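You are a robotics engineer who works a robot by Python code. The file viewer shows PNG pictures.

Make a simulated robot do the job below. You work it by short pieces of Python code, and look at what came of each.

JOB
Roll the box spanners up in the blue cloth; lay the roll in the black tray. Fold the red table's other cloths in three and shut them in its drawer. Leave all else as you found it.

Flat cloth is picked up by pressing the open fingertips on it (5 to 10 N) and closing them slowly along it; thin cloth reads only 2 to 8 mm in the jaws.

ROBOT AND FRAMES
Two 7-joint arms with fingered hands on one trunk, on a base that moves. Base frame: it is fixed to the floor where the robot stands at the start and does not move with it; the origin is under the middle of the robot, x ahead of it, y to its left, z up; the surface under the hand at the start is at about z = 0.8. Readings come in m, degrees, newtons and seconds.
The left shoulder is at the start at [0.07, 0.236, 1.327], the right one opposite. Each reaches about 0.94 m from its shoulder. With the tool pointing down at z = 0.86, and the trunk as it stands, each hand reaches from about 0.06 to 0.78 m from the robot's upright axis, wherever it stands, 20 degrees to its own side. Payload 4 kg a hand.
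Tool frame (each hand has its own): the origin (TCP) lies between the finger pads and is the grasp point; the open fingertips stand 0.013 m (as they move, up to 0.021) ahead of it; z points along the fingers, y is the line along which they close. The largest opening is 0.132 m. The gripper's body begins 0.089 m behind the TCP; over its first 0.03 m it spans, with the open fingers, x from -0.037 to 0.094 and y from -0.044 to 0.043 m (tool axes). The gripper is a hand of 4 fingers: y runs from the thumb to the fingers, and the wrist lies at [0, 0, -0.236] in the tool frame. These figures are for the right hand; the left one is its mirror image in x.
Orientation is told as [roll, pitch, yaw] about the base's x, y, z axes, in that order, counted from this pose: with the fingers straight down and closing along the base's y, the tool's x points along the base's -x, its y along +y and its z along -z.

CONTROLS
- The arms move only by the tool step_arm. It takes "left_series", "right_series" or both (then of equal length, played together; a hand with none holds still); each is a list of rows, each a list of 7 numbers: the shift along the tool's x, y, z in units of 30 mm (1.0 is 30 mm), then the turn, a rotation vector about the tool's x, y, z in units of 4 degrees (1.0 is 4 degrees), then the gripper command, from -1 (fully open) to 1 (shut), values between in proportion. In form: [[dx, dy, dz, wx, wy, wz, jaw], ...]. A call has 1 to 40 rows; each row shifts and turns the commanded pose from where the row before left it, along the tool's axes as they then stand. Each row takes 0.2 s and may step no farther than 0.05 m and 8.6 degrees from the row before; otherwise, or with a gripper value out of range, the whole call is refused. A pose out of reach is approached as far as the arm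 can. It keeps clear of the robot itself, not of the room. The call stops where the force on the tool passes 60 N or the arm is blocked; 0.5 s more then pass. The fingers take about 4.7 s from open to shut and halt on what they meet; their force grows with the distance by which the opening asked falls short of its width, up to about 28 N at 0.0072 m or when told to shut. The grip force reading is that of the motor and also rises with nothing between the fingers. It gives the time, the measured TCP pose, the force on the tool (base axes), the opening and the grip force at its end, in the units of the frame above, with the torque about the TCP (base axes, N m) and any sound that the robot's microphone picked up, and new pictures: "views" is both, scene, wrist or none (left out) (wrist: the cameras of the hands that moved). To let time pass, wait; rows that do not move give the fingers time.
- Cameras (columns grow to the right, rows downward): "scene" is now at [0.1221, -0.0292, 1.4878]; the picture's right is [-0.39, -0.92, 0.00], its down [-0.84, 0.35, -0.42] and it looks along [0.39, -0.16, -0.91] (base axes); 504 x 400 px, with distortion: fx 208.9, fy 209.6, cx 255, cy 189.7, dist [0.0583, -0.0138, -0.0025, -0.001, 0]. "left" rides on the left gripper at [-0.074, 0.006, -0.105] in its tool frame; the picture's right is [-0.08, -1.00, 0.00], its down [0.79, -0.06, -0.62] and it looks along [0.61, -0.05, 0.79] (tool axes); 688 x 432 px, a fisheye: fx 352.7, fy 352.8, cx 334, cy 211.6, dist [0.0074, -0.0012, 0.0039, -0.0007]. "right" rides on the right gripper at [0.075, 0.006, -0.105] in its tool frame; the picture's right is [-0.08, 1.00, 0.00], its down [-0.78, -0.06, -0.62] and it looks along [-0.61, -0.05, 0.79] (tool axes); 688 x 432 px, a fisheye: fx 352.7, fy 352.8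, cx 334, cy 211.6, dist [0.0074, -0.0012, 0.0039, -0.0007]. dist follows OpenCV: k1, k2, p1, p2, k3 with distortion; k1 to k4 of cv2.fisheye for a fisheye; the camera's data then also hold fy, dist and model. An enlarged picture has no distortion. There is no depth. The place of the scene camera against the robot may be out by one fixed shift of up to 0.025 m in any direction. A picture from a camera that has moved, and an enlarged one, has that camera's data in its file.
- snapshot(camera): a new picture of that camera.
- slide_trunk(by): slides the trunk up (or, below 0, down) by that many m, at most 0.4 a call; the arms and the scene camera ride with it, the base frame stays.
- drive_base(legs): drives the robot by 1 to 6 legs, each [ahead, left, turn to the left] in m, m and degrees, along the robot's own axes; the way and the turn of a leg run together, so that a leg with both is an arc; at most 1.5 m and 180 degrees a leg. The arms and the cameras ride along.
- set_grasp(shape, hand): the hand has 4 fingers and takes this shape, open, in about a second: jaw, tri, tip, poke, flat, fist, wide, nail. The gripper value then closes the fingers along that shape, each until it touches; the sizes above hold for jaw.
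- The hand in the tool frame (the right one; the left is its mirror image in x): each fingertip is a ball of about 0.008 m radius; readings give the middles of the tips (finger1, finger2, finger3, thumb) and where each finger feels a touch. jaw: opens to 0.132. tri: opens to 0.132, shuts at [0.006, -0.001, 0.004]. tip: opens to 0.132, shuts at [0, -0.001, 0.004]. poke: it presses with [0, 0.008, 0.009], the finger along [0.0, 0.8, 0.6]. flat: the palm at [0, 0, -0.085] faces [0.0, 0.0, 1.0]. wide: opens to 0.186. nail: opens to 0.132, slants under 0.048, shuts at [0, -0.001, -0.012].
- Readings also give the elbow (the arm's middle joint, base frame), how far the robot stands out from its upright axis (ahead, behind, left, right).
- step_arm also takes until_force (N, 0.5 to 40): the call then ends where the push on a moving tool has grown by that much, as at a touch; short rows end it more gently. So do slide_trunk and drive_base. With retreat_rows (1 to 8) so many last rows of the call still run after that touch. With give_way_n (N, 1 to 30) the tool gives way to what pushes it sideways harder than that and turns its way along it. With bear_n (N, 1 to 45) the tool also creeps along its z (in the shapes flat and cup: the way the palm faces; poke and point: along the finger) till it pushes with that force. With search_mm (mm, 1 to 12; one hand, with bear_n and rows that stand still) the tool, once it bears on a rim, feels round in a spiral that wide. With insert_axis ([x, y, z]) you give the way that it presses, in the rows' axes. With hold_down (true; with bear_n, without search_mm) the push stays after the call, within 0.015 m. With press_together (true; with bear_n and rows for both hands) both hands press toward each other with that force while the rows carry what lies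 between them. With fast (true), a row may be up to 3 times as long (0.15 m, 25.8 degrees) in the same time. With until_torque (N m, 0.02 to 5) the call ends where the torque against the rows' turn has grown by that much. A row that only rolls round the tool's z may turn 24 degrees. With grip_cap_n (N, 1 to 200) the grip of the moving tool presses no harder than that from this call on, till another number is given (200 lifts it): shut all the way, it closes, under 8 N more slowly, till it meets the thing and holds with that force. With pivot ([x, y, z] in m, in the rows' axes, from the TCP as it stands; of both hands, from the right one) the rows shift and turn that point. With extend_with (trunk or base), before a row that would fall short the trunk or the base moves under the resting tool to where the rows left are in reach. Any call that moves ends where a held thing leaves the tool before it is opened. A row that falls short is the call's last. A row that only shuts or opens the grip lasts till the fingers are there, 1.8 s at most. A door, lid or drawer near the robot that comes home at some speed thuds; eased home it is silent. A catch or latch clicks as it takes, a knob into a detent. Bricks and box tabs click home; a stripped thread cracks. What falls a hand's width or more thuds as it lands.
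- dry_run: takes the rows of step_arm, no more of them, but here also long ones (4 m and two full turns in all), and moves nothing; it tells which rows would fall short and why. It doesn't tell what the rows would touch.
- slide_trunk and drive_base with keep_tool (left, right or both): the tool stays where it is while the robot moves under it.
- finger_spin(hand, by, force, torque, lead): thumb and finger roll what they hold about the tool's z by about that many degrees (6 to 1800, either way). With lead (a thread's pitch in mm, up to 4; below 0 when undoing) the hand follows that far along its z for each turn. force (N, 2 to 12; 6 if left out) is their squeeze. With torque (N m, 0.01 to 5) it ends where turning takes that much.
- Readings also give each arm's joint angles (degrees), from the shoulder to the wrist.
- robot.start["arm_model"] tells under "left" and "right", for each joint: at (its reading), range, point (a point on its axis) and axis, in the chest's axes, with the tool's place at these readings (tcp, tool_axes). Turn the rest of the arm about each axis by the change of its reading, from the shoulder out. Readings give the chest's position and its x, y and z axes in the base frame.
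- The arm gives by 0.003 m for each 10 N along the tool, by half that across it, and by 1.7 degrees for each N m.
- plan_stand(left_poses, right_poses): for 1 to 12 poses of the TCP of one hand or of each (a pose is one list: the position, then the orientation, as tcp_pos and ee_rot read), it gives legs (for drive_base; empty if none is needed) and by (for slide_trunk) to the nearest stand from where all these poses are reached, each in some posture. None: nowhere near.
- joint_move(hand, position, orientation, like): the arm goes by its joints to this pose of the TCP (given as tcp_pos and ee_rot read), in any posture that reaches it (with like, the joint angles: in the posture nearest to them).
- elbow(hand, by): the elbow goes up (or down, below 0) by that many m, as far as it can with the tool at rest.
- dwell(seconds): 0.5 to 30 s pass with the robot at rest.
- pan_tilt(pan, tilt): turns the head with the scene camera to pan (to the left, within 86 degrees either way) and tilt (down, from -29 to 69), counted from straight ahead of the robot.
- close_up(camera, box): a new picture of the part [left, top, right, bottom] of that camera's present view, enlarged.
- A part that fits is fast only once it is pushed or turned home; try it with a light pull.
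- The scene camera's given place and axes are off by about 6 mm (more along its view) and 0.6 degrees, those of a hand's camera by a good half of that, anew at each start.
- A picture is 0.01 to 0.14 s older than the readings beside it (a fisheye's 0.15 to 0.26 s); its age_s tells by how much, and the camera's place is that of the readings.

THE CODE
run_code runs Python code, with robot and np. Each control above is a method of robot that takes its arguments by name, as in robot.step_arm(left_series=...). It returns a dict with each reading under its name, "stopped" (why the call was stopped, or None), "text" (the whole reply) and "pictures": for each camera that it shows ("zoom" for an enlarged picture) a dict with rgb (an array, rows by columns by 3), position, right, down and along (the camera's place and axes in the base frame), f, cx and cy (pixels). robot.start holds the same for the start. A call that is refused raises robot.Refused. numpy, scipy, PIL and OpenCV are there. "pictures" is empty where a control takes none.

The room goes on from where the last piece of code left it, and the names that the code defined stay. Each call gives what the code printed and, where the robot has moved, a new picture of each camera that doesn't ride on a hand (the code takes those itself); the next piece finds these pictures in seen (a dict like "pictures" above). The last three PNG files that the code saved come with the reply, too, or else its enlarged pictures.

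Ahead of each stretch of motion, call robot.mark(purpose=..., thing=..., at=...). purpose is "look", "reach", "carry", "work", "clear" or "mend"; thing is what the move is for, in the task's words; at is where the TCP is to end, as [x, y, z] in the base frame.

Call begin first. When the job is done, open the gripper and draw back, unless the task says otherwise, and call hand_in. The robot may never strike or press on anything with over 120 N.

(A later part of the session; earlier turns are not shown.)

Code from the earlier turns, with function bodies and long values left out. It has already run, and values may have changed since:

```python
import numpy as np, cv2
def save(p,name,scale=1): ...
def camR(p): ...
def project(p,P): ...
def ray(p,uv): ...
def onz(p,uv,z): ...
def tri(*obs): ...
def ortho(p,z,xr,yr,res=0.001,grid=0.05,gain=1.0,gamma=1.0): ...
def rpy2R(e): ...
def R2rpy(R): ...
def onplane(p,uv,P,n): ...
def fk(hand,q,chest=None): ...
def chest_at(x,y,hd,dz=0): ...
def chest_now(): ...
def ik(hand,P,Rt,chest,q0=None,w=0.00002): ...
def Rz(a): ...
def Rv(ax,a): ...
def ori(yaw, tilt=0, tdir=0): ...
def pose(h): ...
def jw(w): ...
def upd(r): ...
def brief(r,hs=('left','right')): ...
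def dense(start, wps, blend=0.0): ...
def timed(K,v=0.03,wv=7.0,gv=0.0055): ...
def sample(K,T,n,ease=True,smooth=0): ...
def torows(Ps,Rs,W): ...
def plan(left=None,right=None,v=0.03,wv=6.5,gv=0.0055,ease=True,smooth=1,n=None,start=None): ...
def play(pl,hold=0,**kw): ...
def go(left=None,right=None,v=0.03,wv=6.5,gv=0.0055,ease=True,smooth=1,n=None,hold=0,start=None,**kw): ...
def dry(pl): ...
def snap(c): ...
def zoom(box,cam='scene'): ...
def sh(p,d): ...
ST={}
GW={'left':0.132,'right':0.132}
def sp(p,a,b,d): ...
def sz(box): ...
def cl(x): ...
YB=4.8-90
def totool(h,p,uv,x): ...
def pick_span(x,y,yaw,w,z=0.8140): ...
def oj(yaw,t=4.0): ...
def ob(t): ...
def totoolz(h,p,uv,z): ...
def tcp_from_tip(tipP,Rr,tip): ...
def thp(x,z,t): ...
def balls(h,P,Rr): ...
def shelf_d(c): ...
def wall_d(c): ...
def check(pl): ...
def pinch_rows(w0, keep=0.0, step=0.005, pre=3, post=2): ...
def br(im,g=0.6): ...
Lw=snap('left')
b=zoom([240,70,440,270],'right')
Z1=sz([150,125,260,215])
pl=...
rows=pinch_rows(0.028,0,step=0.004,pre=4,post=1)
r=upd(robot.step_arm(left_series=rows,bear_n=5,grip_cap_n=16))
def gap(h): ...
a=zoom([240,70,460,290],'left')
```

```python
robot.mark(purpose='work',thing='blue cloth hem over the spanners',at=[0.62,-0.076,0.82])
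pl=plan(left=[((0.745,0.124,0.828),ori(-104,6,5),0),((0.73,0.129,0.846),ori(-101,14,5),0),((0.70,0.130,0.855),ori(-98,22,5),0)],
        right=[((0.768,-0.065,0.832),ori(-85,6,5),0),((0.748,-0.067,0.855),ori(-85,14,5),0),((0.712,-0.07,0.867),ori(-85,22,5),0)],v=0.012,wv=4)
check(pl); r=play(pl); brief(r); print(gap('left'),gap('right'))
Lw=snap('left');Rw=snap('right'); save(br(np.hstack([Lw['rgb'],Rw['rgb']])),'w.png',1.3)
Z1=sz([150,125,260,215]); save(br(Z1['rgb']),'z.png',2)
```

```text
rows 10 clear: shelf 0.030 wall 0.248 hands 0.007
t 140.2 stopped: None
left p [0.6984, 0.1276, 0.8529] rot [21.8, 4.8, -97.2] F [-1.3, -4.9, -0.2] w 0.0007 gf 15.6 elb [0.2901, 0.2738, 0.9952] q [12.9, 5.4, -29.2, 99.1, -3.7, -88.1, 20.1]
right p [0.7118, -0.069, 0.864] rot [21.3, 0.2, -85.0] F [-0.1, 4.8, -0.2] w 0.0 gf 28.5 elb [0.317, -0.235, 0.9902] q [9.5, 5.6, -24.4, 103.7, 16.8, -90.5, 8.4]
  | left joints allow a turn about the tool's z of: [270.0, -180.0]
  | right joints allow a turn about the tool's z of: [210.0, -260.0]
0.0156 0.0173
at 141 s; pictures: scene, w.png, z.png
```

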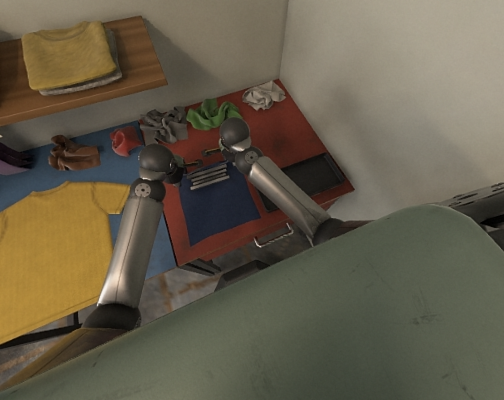

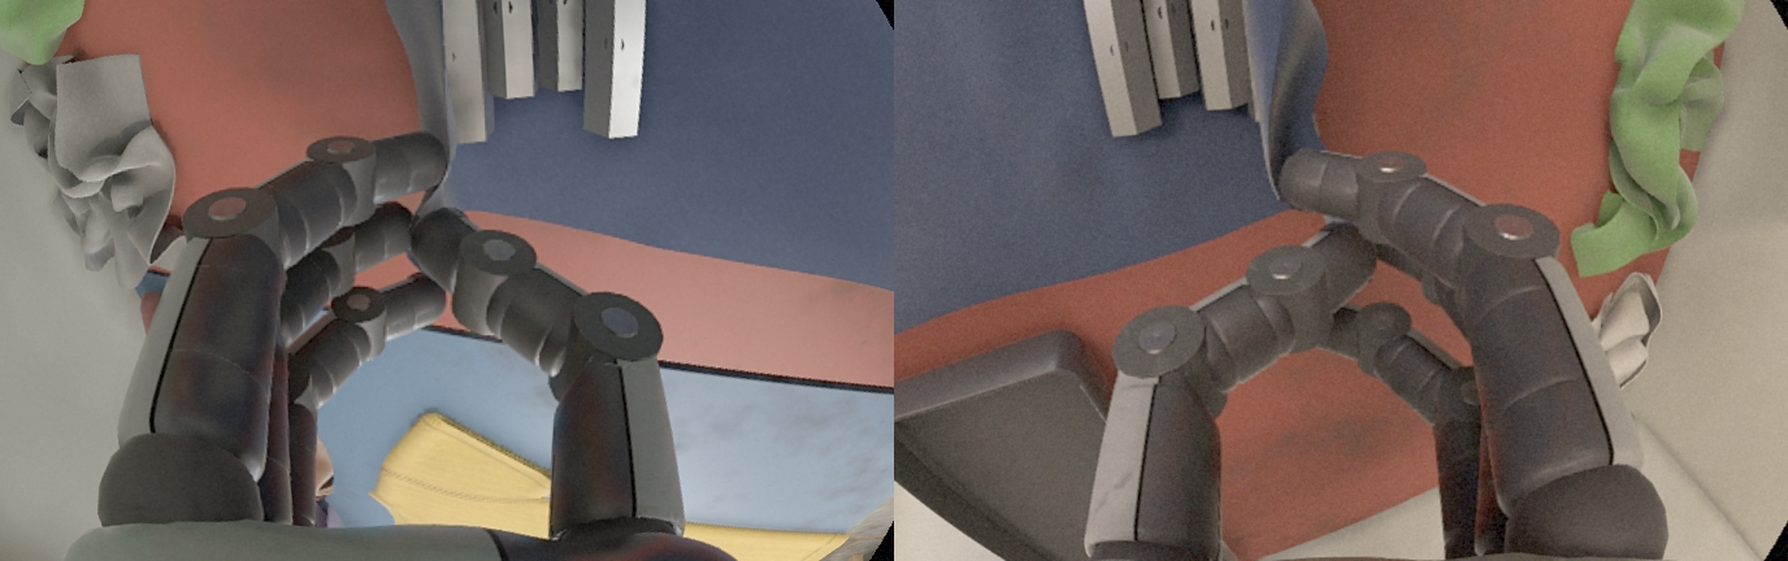

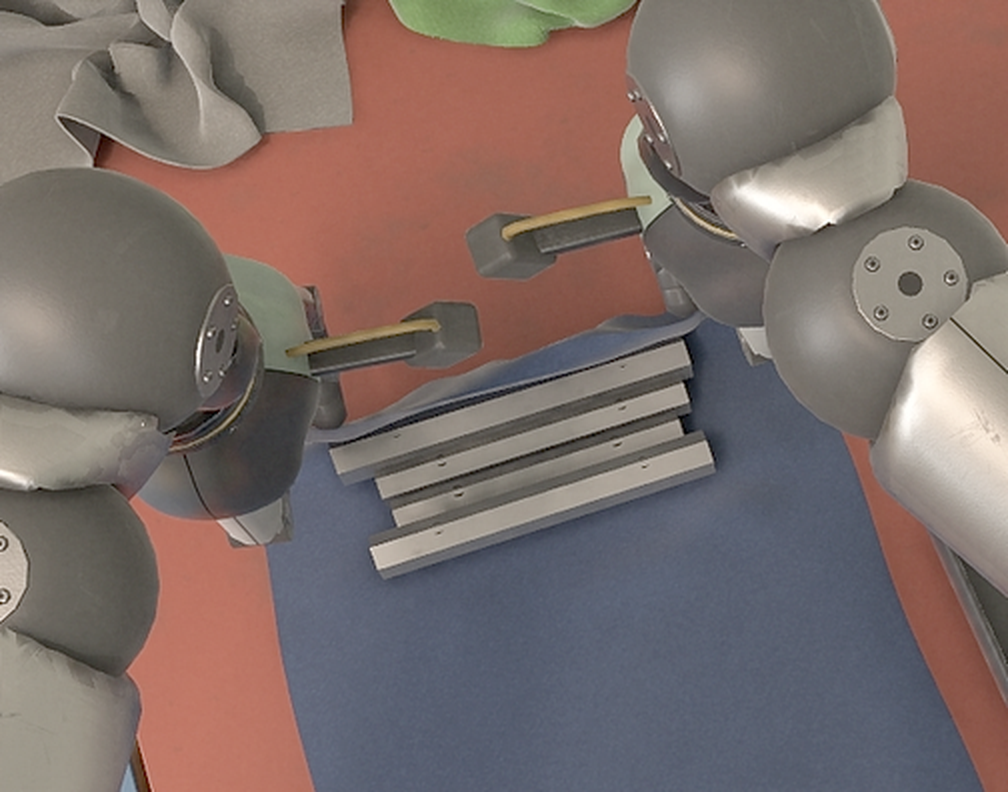

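```python
pl=plan(left=[((0.67,0.123,0.85),ori(-98,24,5),0),((0.635,0.119,0.837),ori(-98,25,5),0),((0.612,0.117,0.822),ori(-98,25,5),0)],
        right=[((0.682,-0.070,0.856),ori(-85,24,5),0),((0.648,-0.073,0.84),ori(-85,25,5),0),((0.626,-0.075,0.823),ori(-85,25,5),0)],v=0.01,wv=4)
check(pl); r=play(pl); brief(r); print(gap('left'),gap('right'))
Lw=snap('left');Rw=snap('right'); save(br(np.hstack([Lw['rgb'],Rw['rgb']])),'w.png',1.3)
Z1=sz([150,135,270,245]); save(br(Z1['rgb']),'z.png',2)
```

```text
rows 12 clear: shelf 0.142 wall 0.326 hands 0.002
t 146.0 stopped: None
left p [0.6128, 0.1187, 0.8222] rot [24.1, 5.5, -96.7] F [-0.9, -4.0, 0.0] w 0.0 gf 15.9 elb [0.2388, 0.3401, 0.996] q [6.3, 18.2, -43.4, 110.0, 2.3, -84.3, 31.0]
right p [0.6255, -0.0761, 0.8236] rot [25.0, -0.1, -85.3] F [0.3, 3.1, 2.3] w 0.0 gf 28.4 elb [0.2521, -0.307, 0.9901] q [-2.0, 17.4, -35.7, 114.0, 22.2, -81.9, 17.4]
  | left joints allow a turn about the tool's z of: [350.0, -200.0]
  | right joints allow a turn about the tool's z of: [130.0, -350.0]
0.0164 0.0163
at 147 s; pictures: scene, w.png, z.png
```

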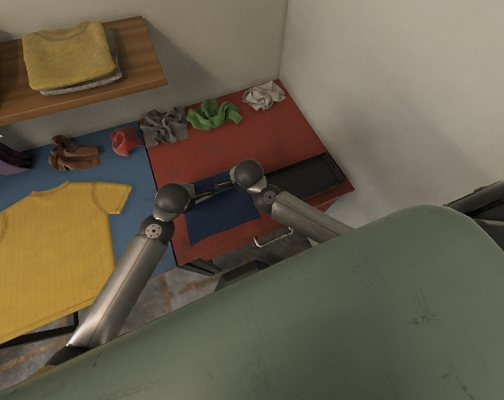

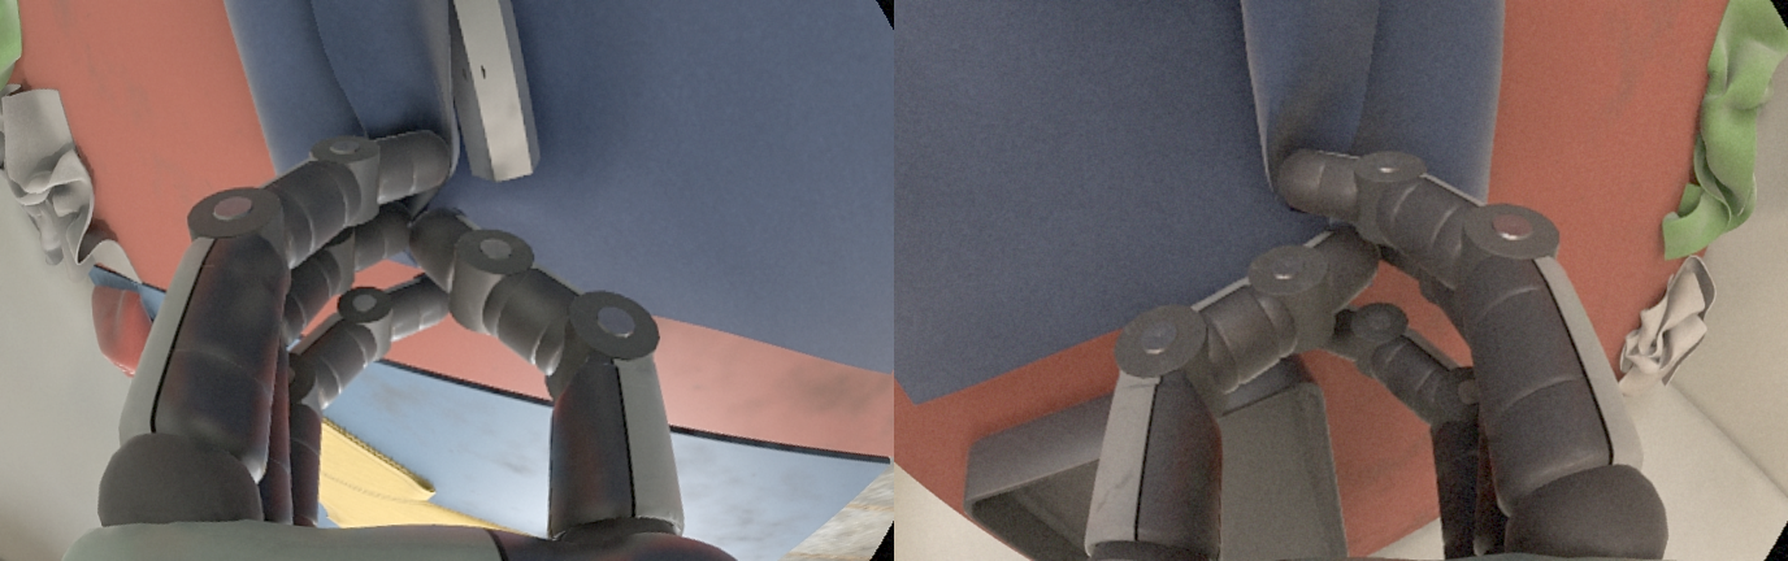

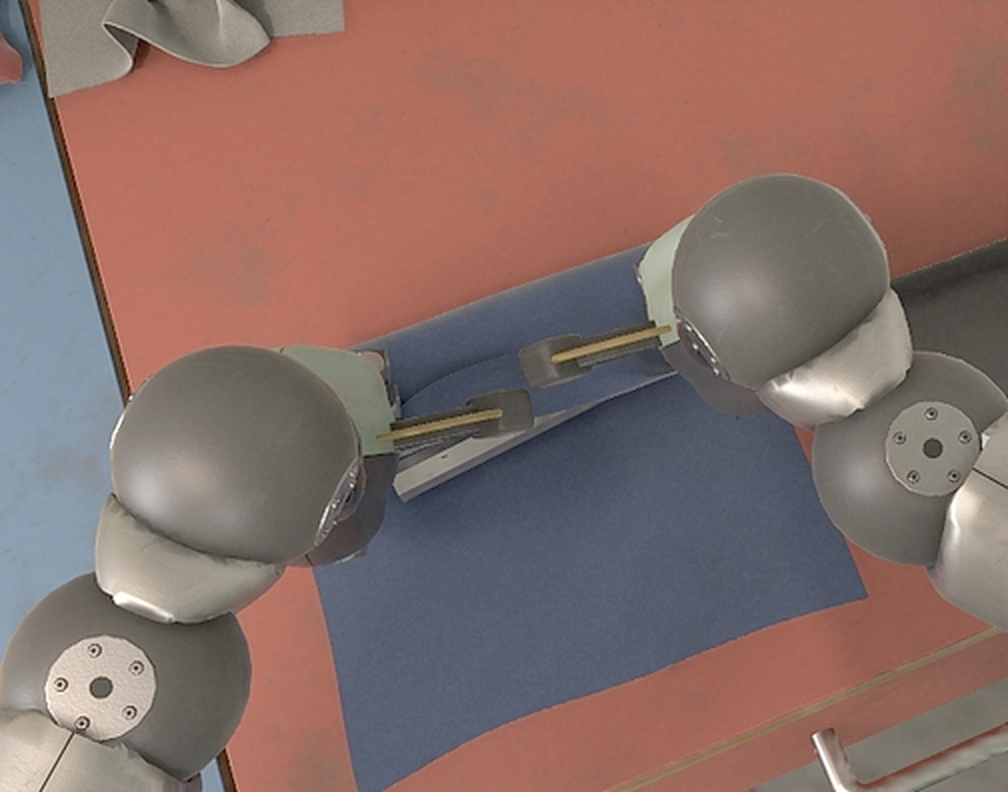

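```python
a=br(ortho(Lw,0.81,(0.52,0.72),(0.02,0.22),0.0004,grid=0.02)); b=br(ortho(Rw,0.81,(0.52,0.72),(-0.17,0.03),0.0004,grid=0.02)); save(np.hstack([a,b]),'o.png')
save(br(ortho(Z1,0.812,(0.44,0.74),(-0.16,0.2),0.0004,grid=0.02)),'z.png')
print(ST['text'])
```

```text
time_s: 146.0
left_tcp_pos: [0.6128, 0.1187, 0.8222]
left_ee_rot: [24.1, 5.5, -96.7]
left_force: [-0.9, -4.0, 0.0]
left_ft_torque: [0.13, -0.21, 0.07]
left_gripper_width: 0.0
left_finger_force: 15.9
left_shape: jaw
left_fingertips: [[-0.0225, 0.0051, 0.0038], [-0.0001, 0.013, 0.0056], [0.0233, -0.0007, 0.0015], [0.0005, -0.0026, 0.0007]]
left_joint angles: [6.3, 18.2, -43.4, 110.0, 2.3, -84.3, 31.0]
left_elbow: [0.2388, 0.3401, 0.996]
right_tcp_pos: [0.6255, -0.0761, 0.8236]
right_ee_rot: [25.0, -0.1, -85.3]
right_force: [0.3, 3.1, 2.3]
right_ft_torque: [0.04, 0.03, -0.07]
right_gripper_width: 0.0
right_finger_force: 28.4
right_shape: jaw
right_fingertips: [[0.0226, -0.004, 0.0005], [-0.0003, 0.0171, 0.0087], [-0.0229, -0.0073, -0.0013], [0.0004, 0.004, -0.0009]]
right_joint angles: [-2.0, 17.4, -35.7, 114.0, 22.2, -81.9, 17.4]
right_elbow: [0.2521, -0.307, 0.9901]
left joints allow a turn about the tool's z of: [350.0, -200.0]
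right joints allow a turn about the tool's z of: [130.0, -350.0]
trunk travel left (down, up): [-0.807, 0.133]
robot x, y, heading: [0.1408, 0.0066, 5.3]
stands out: [0.52, 0.29, 0.4, 0.4]
chest position: [0.1415, 0.0063, 1.3276]
chest axes: [[0.996, 0.0895, -0.0018], [-0.0895, 0.996, 0.0001], [0.0018, 0.0, 1.0]]
head pan, tilt: [-22.8, 64.8]
at 147 s; pictures: o.png, z.png
```

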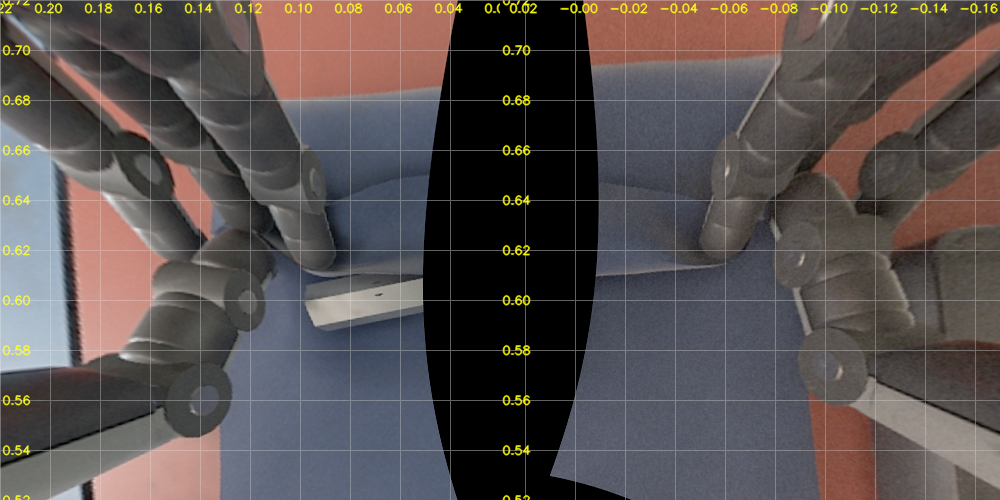

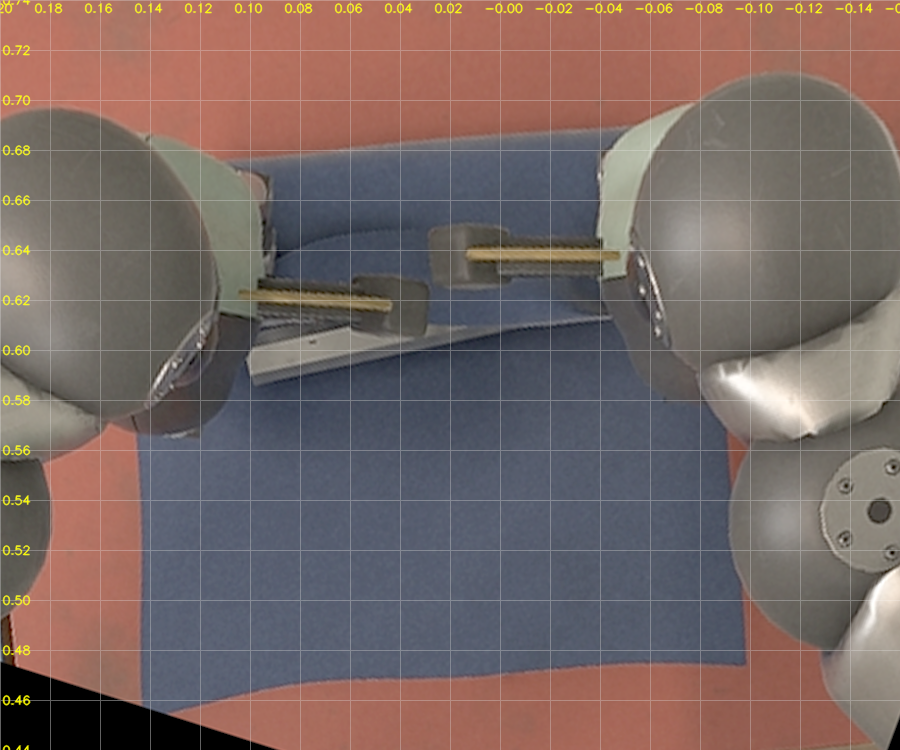

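```python
robot.mark(purpose='clear',thing='blue cloth hem',at=[0.62,-0.076,0.86])
pl=plan(left=[((0.610,0.1175,0.829),None,0.0)],right=[((0.621,-0.074,0.830),None,0.0)],n=2,ease=False); r=play(pl)
pl=plan(left=[((0.604,0.117,0.829),None,0.022)],right=[((0.615,-0.074,0.830),None,0.022)],n=4,ease=False); r=play(pl,grip_cap_n=200); brief(r)
robot.mark(purpose='reach',thing='blue cloth bundle',at=[0.645,0.03,0.816])
pl=plan(left=[((0.604,0.117,0.862),None,0.035),((0.62,0.09,0.875),ori(-92,15,5),0.06),((0.64,0.03,0.865),ori(YB,3,5),0.10)],
        right=[((0.615,-0.078,0.865),None,0.035),((0.61,-0.16,0.895),ori(-85,25,5),0.05),((0.60,-0.25,0.90),ori(-85,25,5),0.06)])
check(pl); r=play(pl); brief(r)
Lw=snap('left'); save(br(Lw['rgb']),'w.png',1.5); save(br(ortho(Lw,0.812,(0.52,0.74),(-0.06,0.2),0.0004,grid=0.02)),'o.png')
Z1=sz([150,135,270,245]); save(br(ortho(Z1,0.812,(0.44,0.74),(-0.16,0.2),0.0004,grid=0.02)),'z.png')
```

```text
t 149.1 stopped: None
left p [0.6037, 0.117, 0.8294] rot [24.0, 5.6, -96.7] F [-1.4, -0.6, -0.5] w 0.0191 gf 0.0 elb [0.2378, 0.3449, 0.9969] q [6.2, 19.2, -44.6, 112.2, 2.7, -85.8, 31.9]
right p [0.6144, -0.0744, 0.8301] rot [24.9, -0.3, -85.2] F [-0.4, 0.3, 0.6] w 0.0194 gf 0.1 elb [0.255, -0.3199, 0.9941] q [-1.4, 19.9, -38.7, 116.3, 23.6, -83.5, 19.5]
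  | left joints allow a turn about the tool's z of: [280.0, -210.0]
  | right joints allow a turn about the tool's z of: [170.0, -360.0]
rows 17 clear: shelf 0.131 wall 0.156 hands -0.006
t 153.5 stopped: None
left p [0.64, 0.0297, 0.8651] rot [3.3, 0.3, -85.4] F [-0.4, 0.0, -0.5] w 0.0947 gf 0.0 elb [0.324, 0.201, 1.0101] q [18.2, -6.5, -36.0, 91.3, 11.2, -107.5, 25.1]
right p [0.6006, -0.2503, 0.8996] rot [25.2, 0.2, -85.2] F [-0.5, 0.2, 0.3] w 0.059 gf 0.1 elb [0.1729, -0.2022, 0.9841] q [-14.2, -4.8, 7.3, 131.8, 24.6, -92.3, -32.9]
  | left joints allow a turn about the tool's z of: [10.0, -180.0]
  | right joints allow a turn about the tool's z of: [220.0, -50.0]
at 154 s; pictures: scene, w.png, o.png, z.png
```

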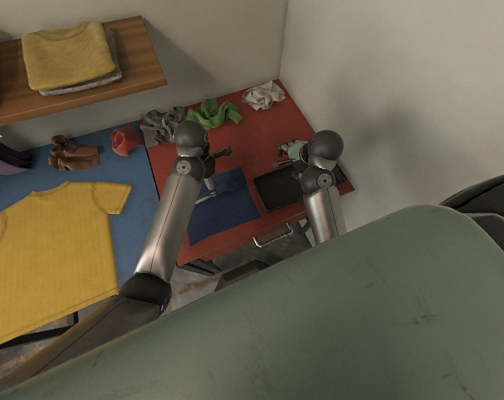

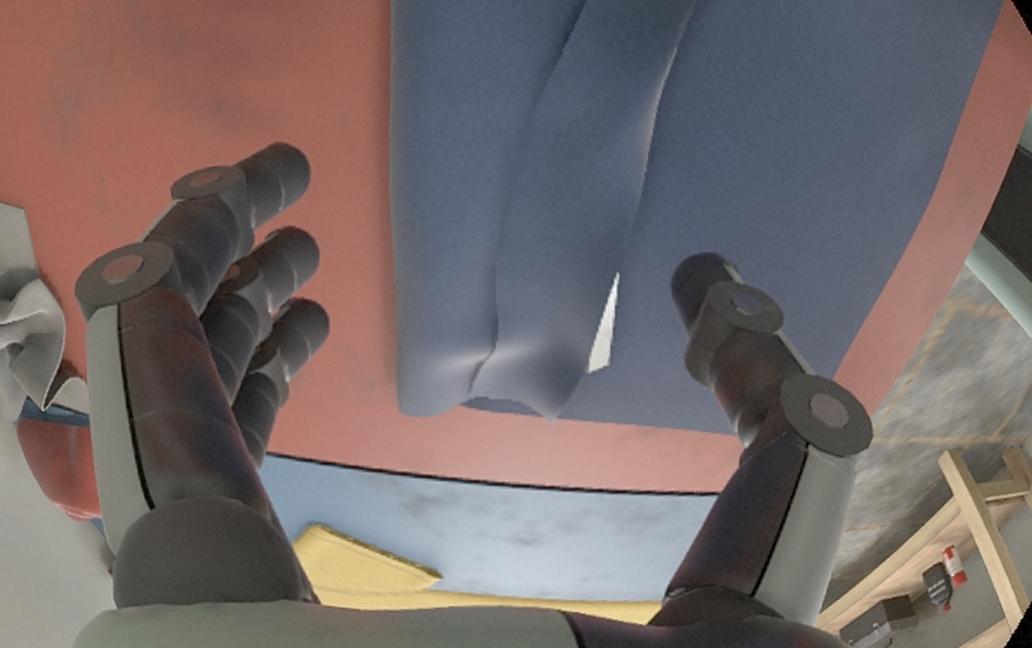

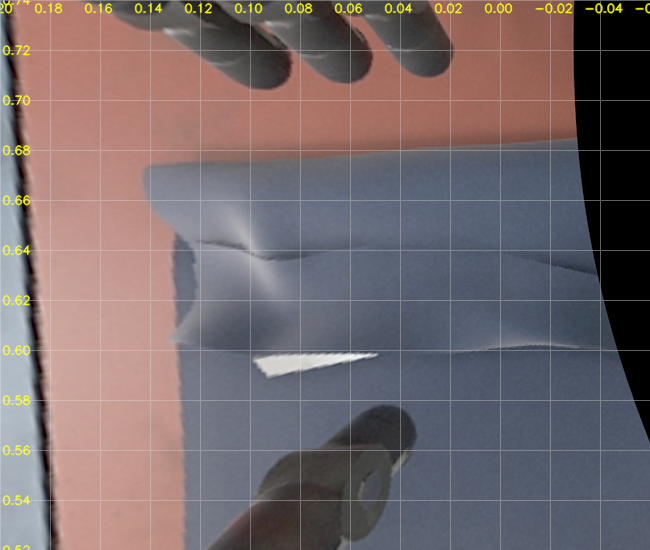

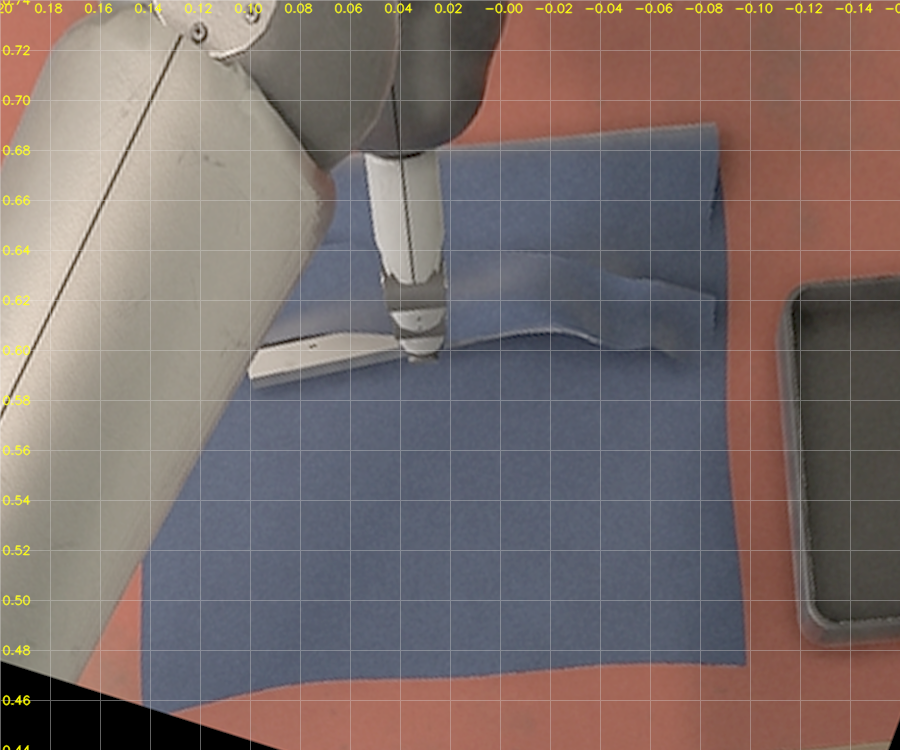

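```python
yb=0.030
r=go(left=[((0.643,yb,0.83),ob(0),0.092),((0.643,yb,0.8135),ob(-0.5),0.090)],n=6); brief(r,['left'])
robot.mark(purpose='work',thing='roll of blue cloth',at=[0.63,yb,0.83])
r=go(left=[((0.646,yb,0.8132),ob(-0.5),0.064),((0.644,yb,0.8132),ob(-0.5),0.045)],ease=False,hold=2,grip_cap_n=18); brief(r,['left']); print(r['left_fingertips'])
Lw=snap('left'); save(br(Lw['rgb']),'w.png',1.5)
Z1=sz([165,155,265,245]); save(br(Z1['rgb']),'z.png',2)
```

```text
t 156.7 stopped: None
left p [0.6427, 0.0298, 0.8129] rot [-0.8, -0.1, -85.1] F [-0.1, -0.1, -0.8] w 0.0904 gf 0.0 elb [0.3499, 0.1899, 1.0241] q [23.4, -8.2, -44.0, 75.7, 52.6, -103.9, -8.5]
  | left joints allow a turn about the tool's z of: [0.0, -200.0]
t 159.7 stopped: None
left p [0.6448, 0.0298, 0.8143] rot [-0.4, -0.3, -85.0] F [0.0, -0.1, 0.4] w 0.0641 gf 4.9 elb [0.3499, 0.1899, 1.0241] q [23.4, -8.2, -43.9, 75.9, 52.6, -103.7, -8.5]
  | left_mean force: [0.0, -0.2, 0.2]
  | left_touch: [-, -, -, [0.0001, -0.0391, 0.0072]]
  | right_mean force: [-0.35, 0.45, 0.29]
  | left joints allow a turn about the tool's z of: [10.0, -200.0]
[[-0.0228, 0.0373, 0.0059], [-0.0006, 0.0359, 0.0052], [0.0226, 0.0366, 0.0047], [-0.0003, -0.0459, 0.0032]]
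at 160 s; pictures: scene, w.png, z.png
```

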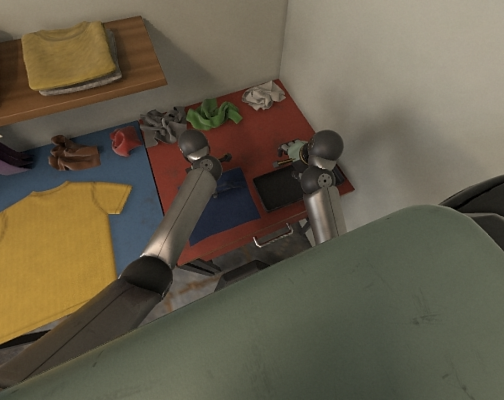

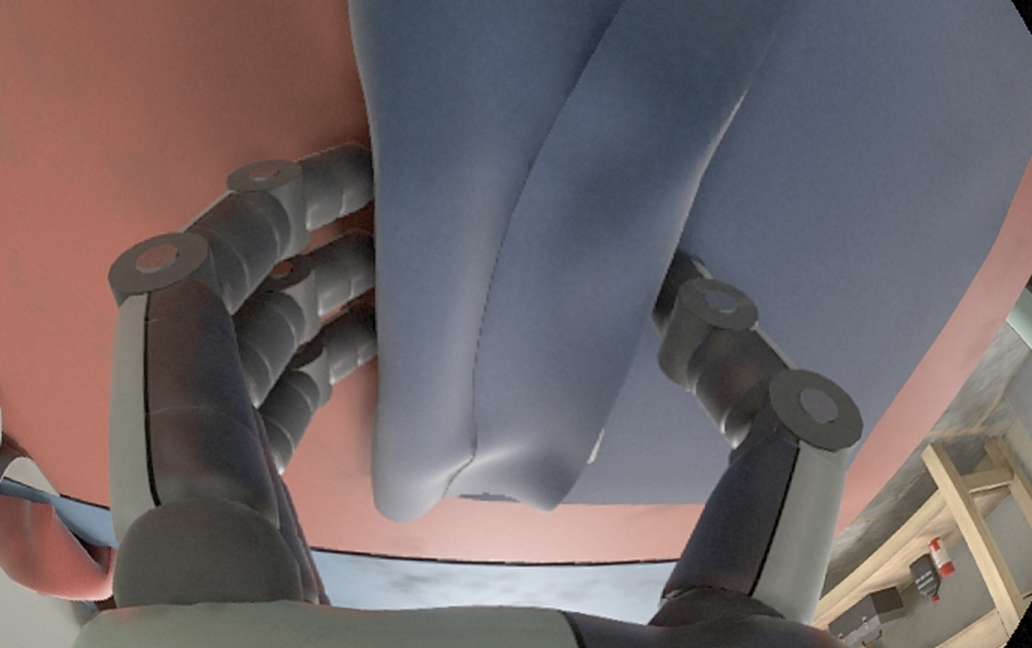

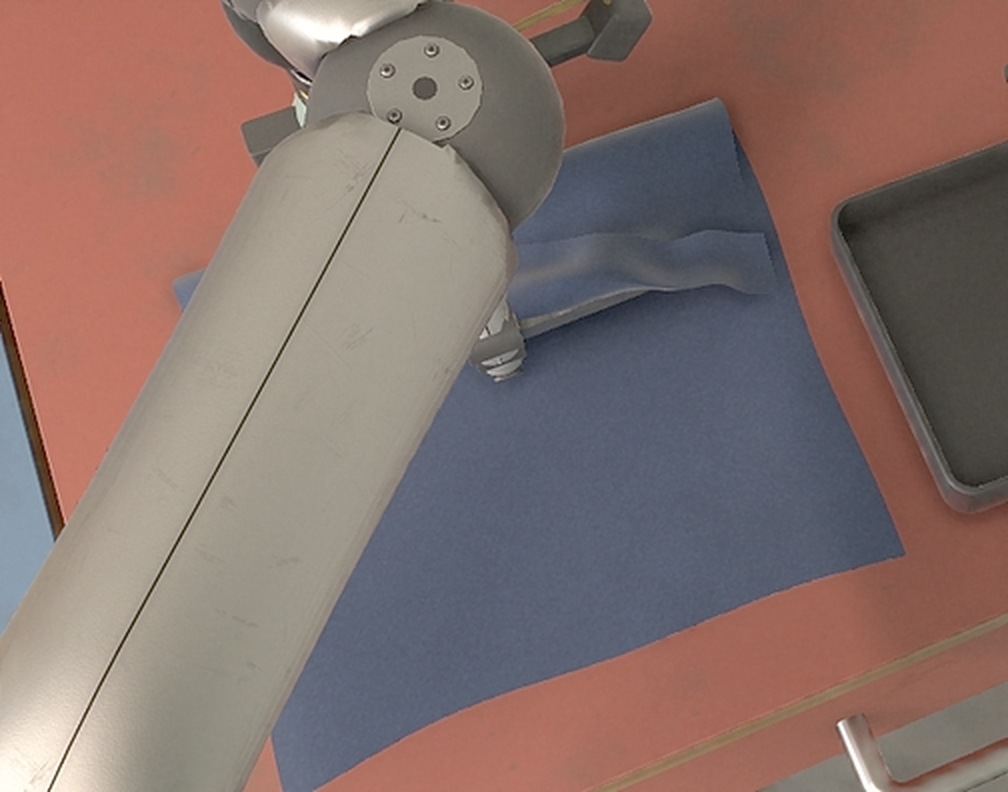

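```python
P,Rr=pose('left'); th=P+Rr@np.array(ST['left_fingertips'][3]); print(th)
def aboutthumb(x,z,t,ty,y=None):
    Rr=ob(t); y=(yb+(x-0.643)*0.084) if y is None else y
    return tcp_from_tip((x,y,z),Rr,[0,ty,0.003]),Rr
wps=[aboutthumb(th[0],th[2]+0.001+0.003*t/40,t,-0.046)+(0.03,) for t in (10,20,30,40)]
GW['left']=0.03
pl=plan(left=wps,wv=4); assert min(check(pl))>0.005
r=play(pl,until_force=8); brief(r,['left']); print(r['left_fingertips'])
Lw=snap('left'); save(br(Lw['rgb']),'w.png',1.5)
Z1=sz([165,155,265,245]); save(br(Z1['rgb']),'z.png',2)
```

```text
[0.5991 0.0255 0.8114]
rows 13 clear: shelf 0.122 wall 0.365 hands 0.102
t 161.5 stopped: stopped in row 8 (left hand): the held thing left the tool; the commanded pose is now the measured one
left p [0.6393, 0.0306, 0.8343] rot [23.6, 0.3, -85.3] F [-2.2, -1.0, -0.9] w 0.0418 gf 4.9 elb [0.3201, 0.2549, 1.0049] q [19.9, 4.1, -63.2, 94.4, 61.5, -88.3, 1.3]
  | left_touch: [-, -, -, [-0.0003, -0.0274, 0.01]]
  | left joints allow a turn about the tool's z of: [300.0, -190.0]
  | stopped in row 8 (left hand): the held thing left the tool; the commanded pose is now the measured one
[[-0.0227, 0.0246, 0.0047], [-0.0002, 0.0252, 0.0046], [0.0237, 0.0246, 0.0051], [-0.0003, -0.0325, 0.0026]]
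at 162 s; pictures: scene, w.png, z.png
```

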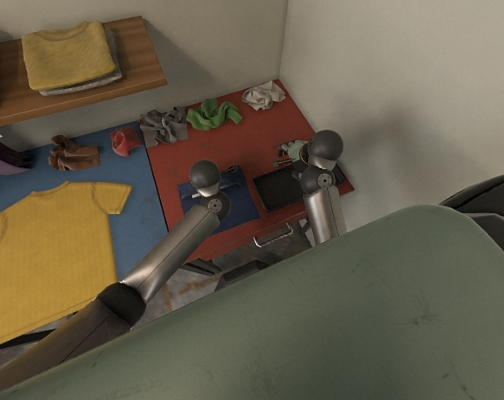

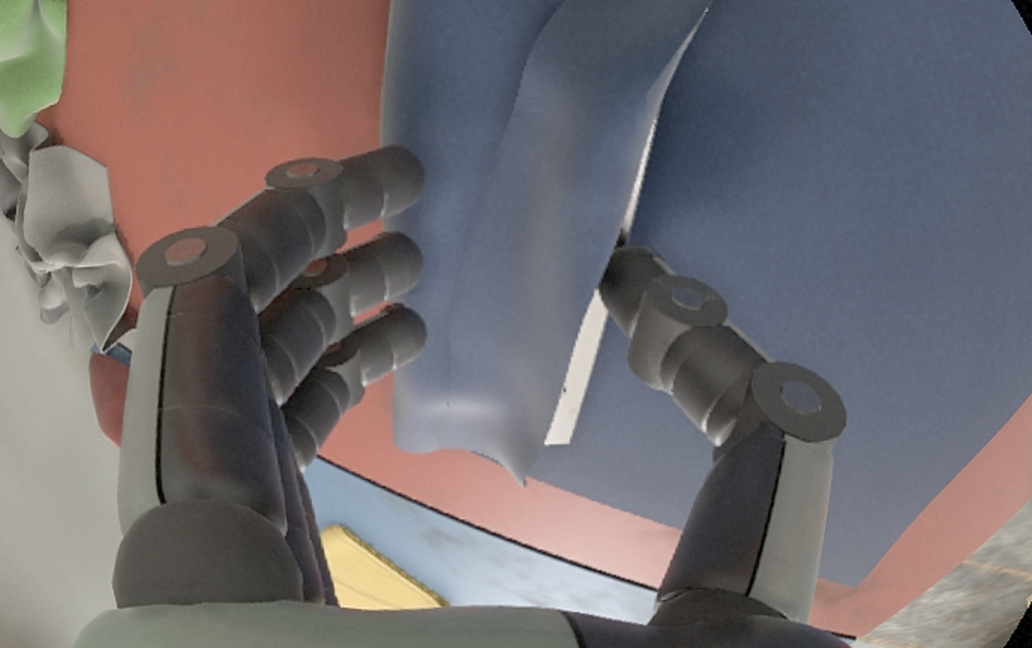

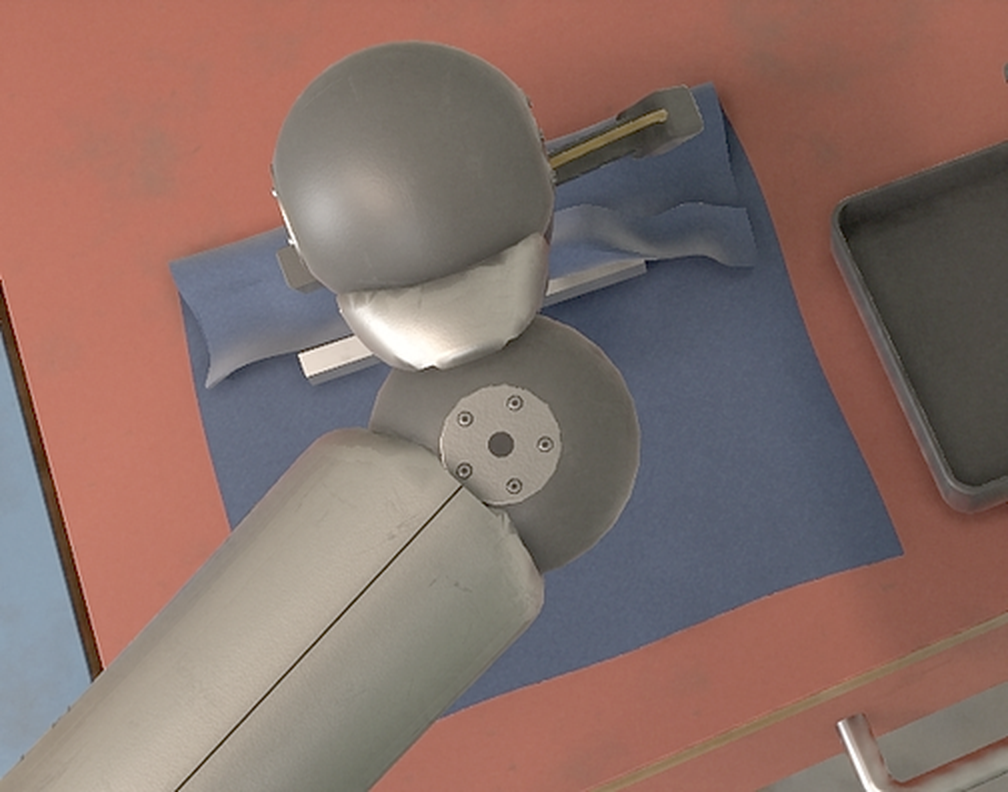

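```python
a=br(ortho(Lw,0.815,(0.54,0.74),(-0.06,0.2),0.0004,grid=0.02)); save(a,'o.png')
save(br(ortho(Z1,0.815,(0.44,0.74),(-0.16,0.2),0.0004,grid=0.02)),'z.png')
za=sz([175,180,205,210]); zb=sz([215,160,250,195])
save(br(np.hstack([za['rgb'],zb['rgb']])),'w.png',1.6)
print('fold left end',tri((Lw,np.array((400,448))/1.5),(Z1,np.array((171,266))/2)))
print('crest left end',tri((Lw,np.array((524,484))/1.5),(Z1,np.array((209,387))/2)))
```

```text
fold left end (array([0.6793, 0.1486, 0.8136]), [0.00012746965925663017, 0.00012746965925671916])
crest left end (array([0.6237, 0.1436, 0.8069]), [0.0012361032394253286, 0.0012361032394254145])
at 162 s; pictures: o.png, z.png, w.png
```

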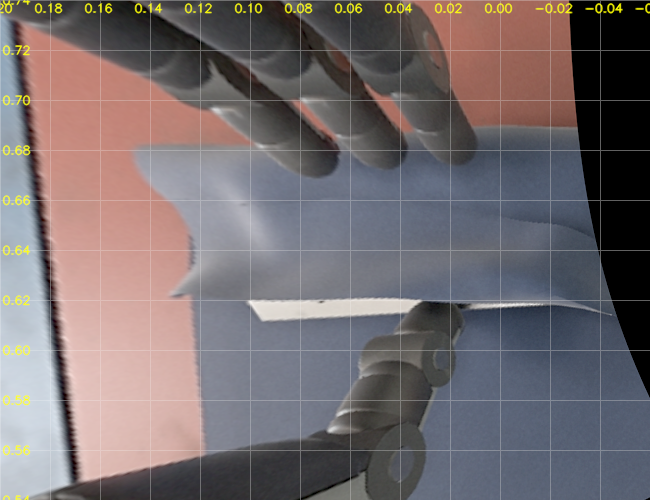

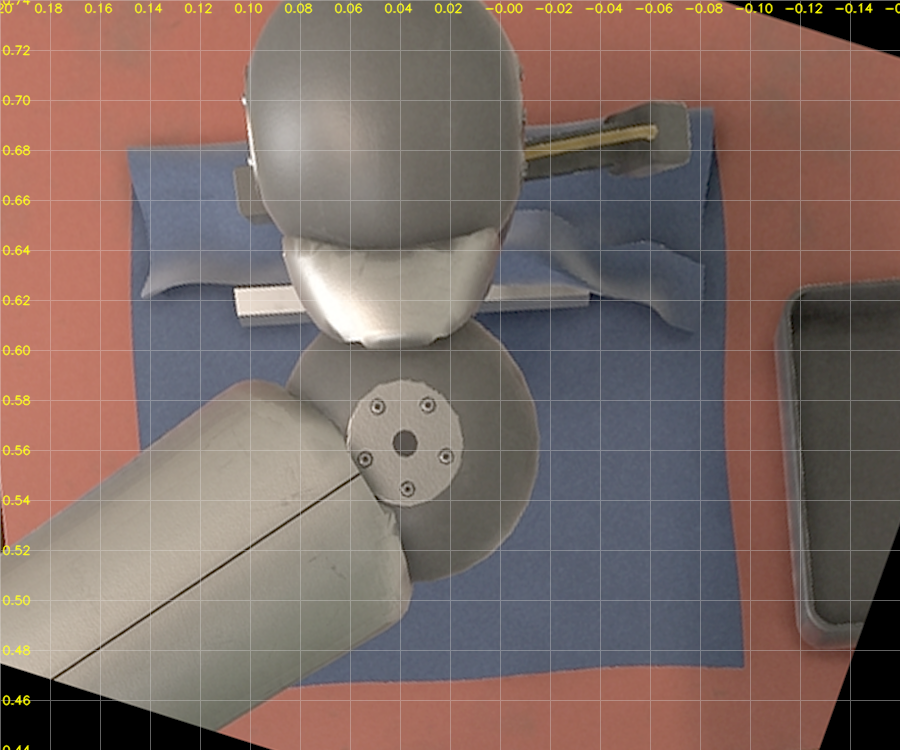

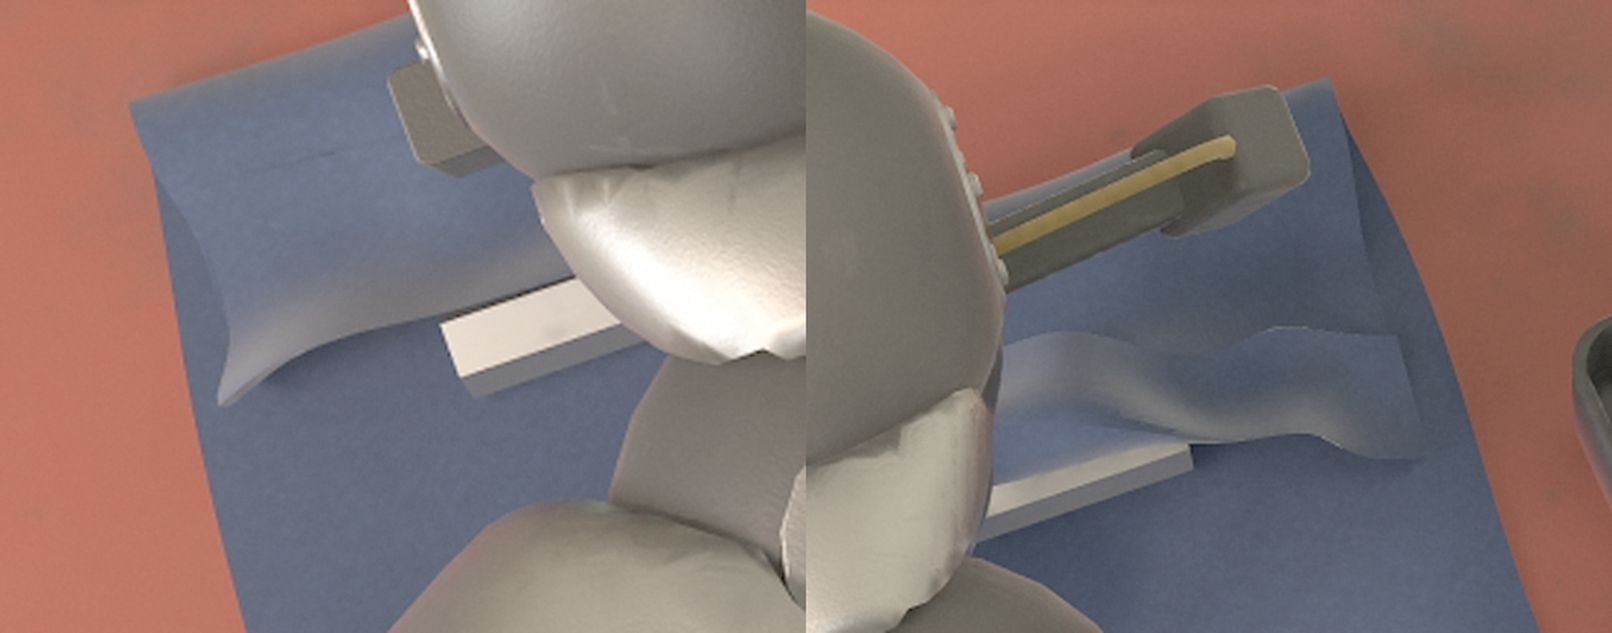

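```python
for dz in (0,0.05,0.1):
    ch=chest_at(0.138,0.0066,5.3,dz); print(dz)
    for h,P,Rr in [('left',(0.485,0.122,0.812),ori(-72)),('right',(0.495,-0.075,0.812),ori(-72)),('left',(0.55,0.125,0.91),ori(-72,15,5)),('right',(0.56,-0.07,0.91),ori(-72,15,5)),('left',(0.72,0.14,0.82),ori(-72,0,5)),('right',(0.73,-0.06,0.82),ori(-72,0,5)),('right',(0.57,-0.27,0.82),ori(-85,0,5)),('right',(0.65,0.03,0.82),ori(-85,0,5)),('right',(0.62,-0.1,0.91),ori(-85,10,5))]:
        q,e,ea,el=ik(h,np.array(P),Rr,ch,q0=[10,0,-20,100,0,-100,10]); print(' ',h,P,q.round(0),round(e,4),round(ea,1),el.round(2))
```

```text
0
  left (0.485, 0.122, 0.812) [  -7.    8.  -32.  116.    9. -106.   37.] 0.0 0.0 [0.17 0.27 0.98]
  right (0.495, -0.075, 0.812) [ -13.    6.  -23.  119.    0. -106.   11.] 0.0 0.0 [ 0.19 -0.25  0.98]
  left (0.55, 0.125, 0.91) [   1.   11.  -35.  126.    4. -108.   45.] 0.0 0.0 [0.22 0.3  0.98]
  right (0.56, -0.07, 0.91) [  -5.    9.  -26.  129.   -2. -108.   16.] 0.0 0.0 [ 0.24 -0.26  0.98]
  left (0.72, 0.14, 0.82) [ 26.  -7. -17.  72.   9. -99.  23.] 0.0 0.0 [0.37 0.21 1.03]
  right (0.73, -0.06, 0.82) [  23.   -5.  -11.   77.   -3. -101.    2.] 0.0 0.0 [ 0.39 -0.17  1.02]
  right (0.57, -0.27, 0.82) [  -7.   -1.   13.  114.    2. -107.  -14.] 0.0 0.0 [ 0.22 -0.22  0.98]
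  right (0.65, 0.03, 0.82) [  16.   -7.  -27.   86.    6. -103.   22.] 0.0 0.0 [ 0.35 -0.16  1.  ]
  right (0.62, -0.1, 0.91) [   3.    3.  -16.  119.    3. -112.   14.] 0.0 0.0 [ 0.28 -0.23  0.98]
0.05
  left (0.485, 0.122, 0.812) [ -9.   7. -32. 109.  12. -98.  34.] 0.0 0.0 [0.16 0.27 1.03]
  right (0.495, -0.075, 0.812) [-14.   6. -23. 112.   0. -97.  11.] 0.0 0.0 [ 0.18 -0.25  1.03]
  left (0.55, 0.125, 0.91) [  -0.   14.  -37.  120.    8. -100.   44.] 0.0 0.0 [0.2  0.31 1.04]
  right (0.56, -0.07, 0.91) [ -7.  12. -27. 124.  -1. -99.  18.] 0.0 0.0 [ 0.22 -0.28  1.03]
  left (0.72, 0.14, 0.82) [ 26.  -8. -16.  64.   8. -91.  22.] 0.0 0.0 [0.37 0.21 1.08]
  right (0.73, -0.06, 0.82) [ 22.  -5. -11.  70.  -4. -93.   3.] 0.0 0.0 [ 0.39 -0.17  1.07]
  right (0.57, -0.27, 0.82) [ -8.  -2.  14. 107.  -2. -99. -12.] 0.0 0.0 [ 0.21 -0.22  1.03]
  right (0.65, 0.03, 0.82) [ 15.  -7. -26.  79.   6. -96.  21.] 0.0 0.0 [ 0.34 -0.16  1.05]
  right (0.62, -0.1, 0.91) [  -0.    4.  -16.  114.    3. -104.   14.] 0.0 0.0 [ 0.26 -0.23  1.03]
0.1
  left (0.485, 0.122, 0.812) [ -9.   6. -31. 101.  14. -90.  30.] 0.0 0.0 [0.16 0.26 1.08]
  right (0.495, -0.075, 0.812) [-13.   6. -23. 104.   0. -89.  11.] 0.0 0.0 [ 0.18 -0.25  1.08]
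  left (0.55, 0.125, 0.91) [ -2.  15. -40. 114.  14. -92.  41.] 0.0 0.0 [0.2  0.32 1.09]
  right (0.56, -0.07, 0.91) [ -8.  14. -29. 117.   2. -91.  18.] 0.0 0.0 [ 0.22 -0.29  1.09]
  left (0.72, 0.14, 0.82) [ 27.  -9. -15.  54.   7. -82.  23.] 0.0 0.0 [0.38 0.2  1.14]
  right (0.73, -0.06, 0.82) [ 24.  -5. -11.  60.  -4. -84.   4.] 0.0 0.0 [ 0.39 -0.17  1.12]
  right (0.57, -0.27, 0.82) [ -8.  -2.  15.  99.  -6. -91.  -9.] 0.0 0.0 [ 0.21 -0.22  1.08]
  right (0.65, 0.03, 0.82) [ 15.  -8. -25.  70.   7. -87.  20.] 0.0 0.0 [ 0.34 -0.15  1.1 ]
  right (0.62, -0.1, 0.91) [ -2.   4. -17. 108.   4. -96.  14.] 0.0 0.0 [ 0.25 -0.24  1.08]
at 162 s; pictures: none, as the robot has not moved
```

```python
GW['left']=0.042
robot.mark(purpose='reach',thing='blue cloth, near corners',at=[0.497,-0.073,0.815])
pl=plan(left=[((0.630,0.030,0.84),None,0.046),((0.61,0.05,0.868),ob(18),0.042),((0.52,0.118,0.86),ori(-75,8,5),0.032),((0.486,0.123,0.834),ori(-72,2,5),0.028)],
        right=[((0.57,-0.22,0.895),ori(-82,20,5),0.05),((0.515,-0.10,0.87),ori(-74,8,5),0.034),((0.497,-0.073,0.834),ori(-72,2,5),0.028)])
assert min(check(pl))>0.004; r=play(pl,grip_cap_n=16); brief(r)
Lw=snap('left');Rw=snap('right')
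a=ortho(Lw,0.8,(0.42,0.58),(0.03,0.21),0.0004,grid=0.02); b=ortho(Rw,0.8,(0.42,0.58),(-0.16,0.02),0.0004,grid=0.02); save(br(np.hstack([a,b])),'o.png')
Z1=sz([150,135,270,245]); save(br(ortho(Z1,0.812,(0.44,0.74),(-0.16,0.2),0.0004,grid=0.02)),'z.png')
```

```text
rows 10 clear: shelf 0.216 wall 0.156 hands 0.020
t 165.2 stopped: None
left p [0.4862, 0.1227, 0.8335] rot [1.9, -0.5, -72.1] F [-0.2, 0.0, -0.5] w 0.0281 gf 0.0 elb [0.275, 0.3678, 1.012] q [14.9, 23.6, -65.2, 117.2, 64.5, -113.8, 15.9]
right p [0.4968, -0.0726, 0.8334] rot [1.7, -0.5, -71.9] F [0.2, -0.1, 0.3] w 0.027 gf 0.0 elb [0.204, -0.2752, 0.984] q [-9.6, 10.9, -30.2, 122.8, 11.2, -107.7, 8.2]
  | left joints allow a turn about the tool's z of: [210.0, -150.0]
  | right joints allow a turn about the tool's z of: [180.0, -180.0]
at 165 s; pictures: scene, o.png, z.png
```

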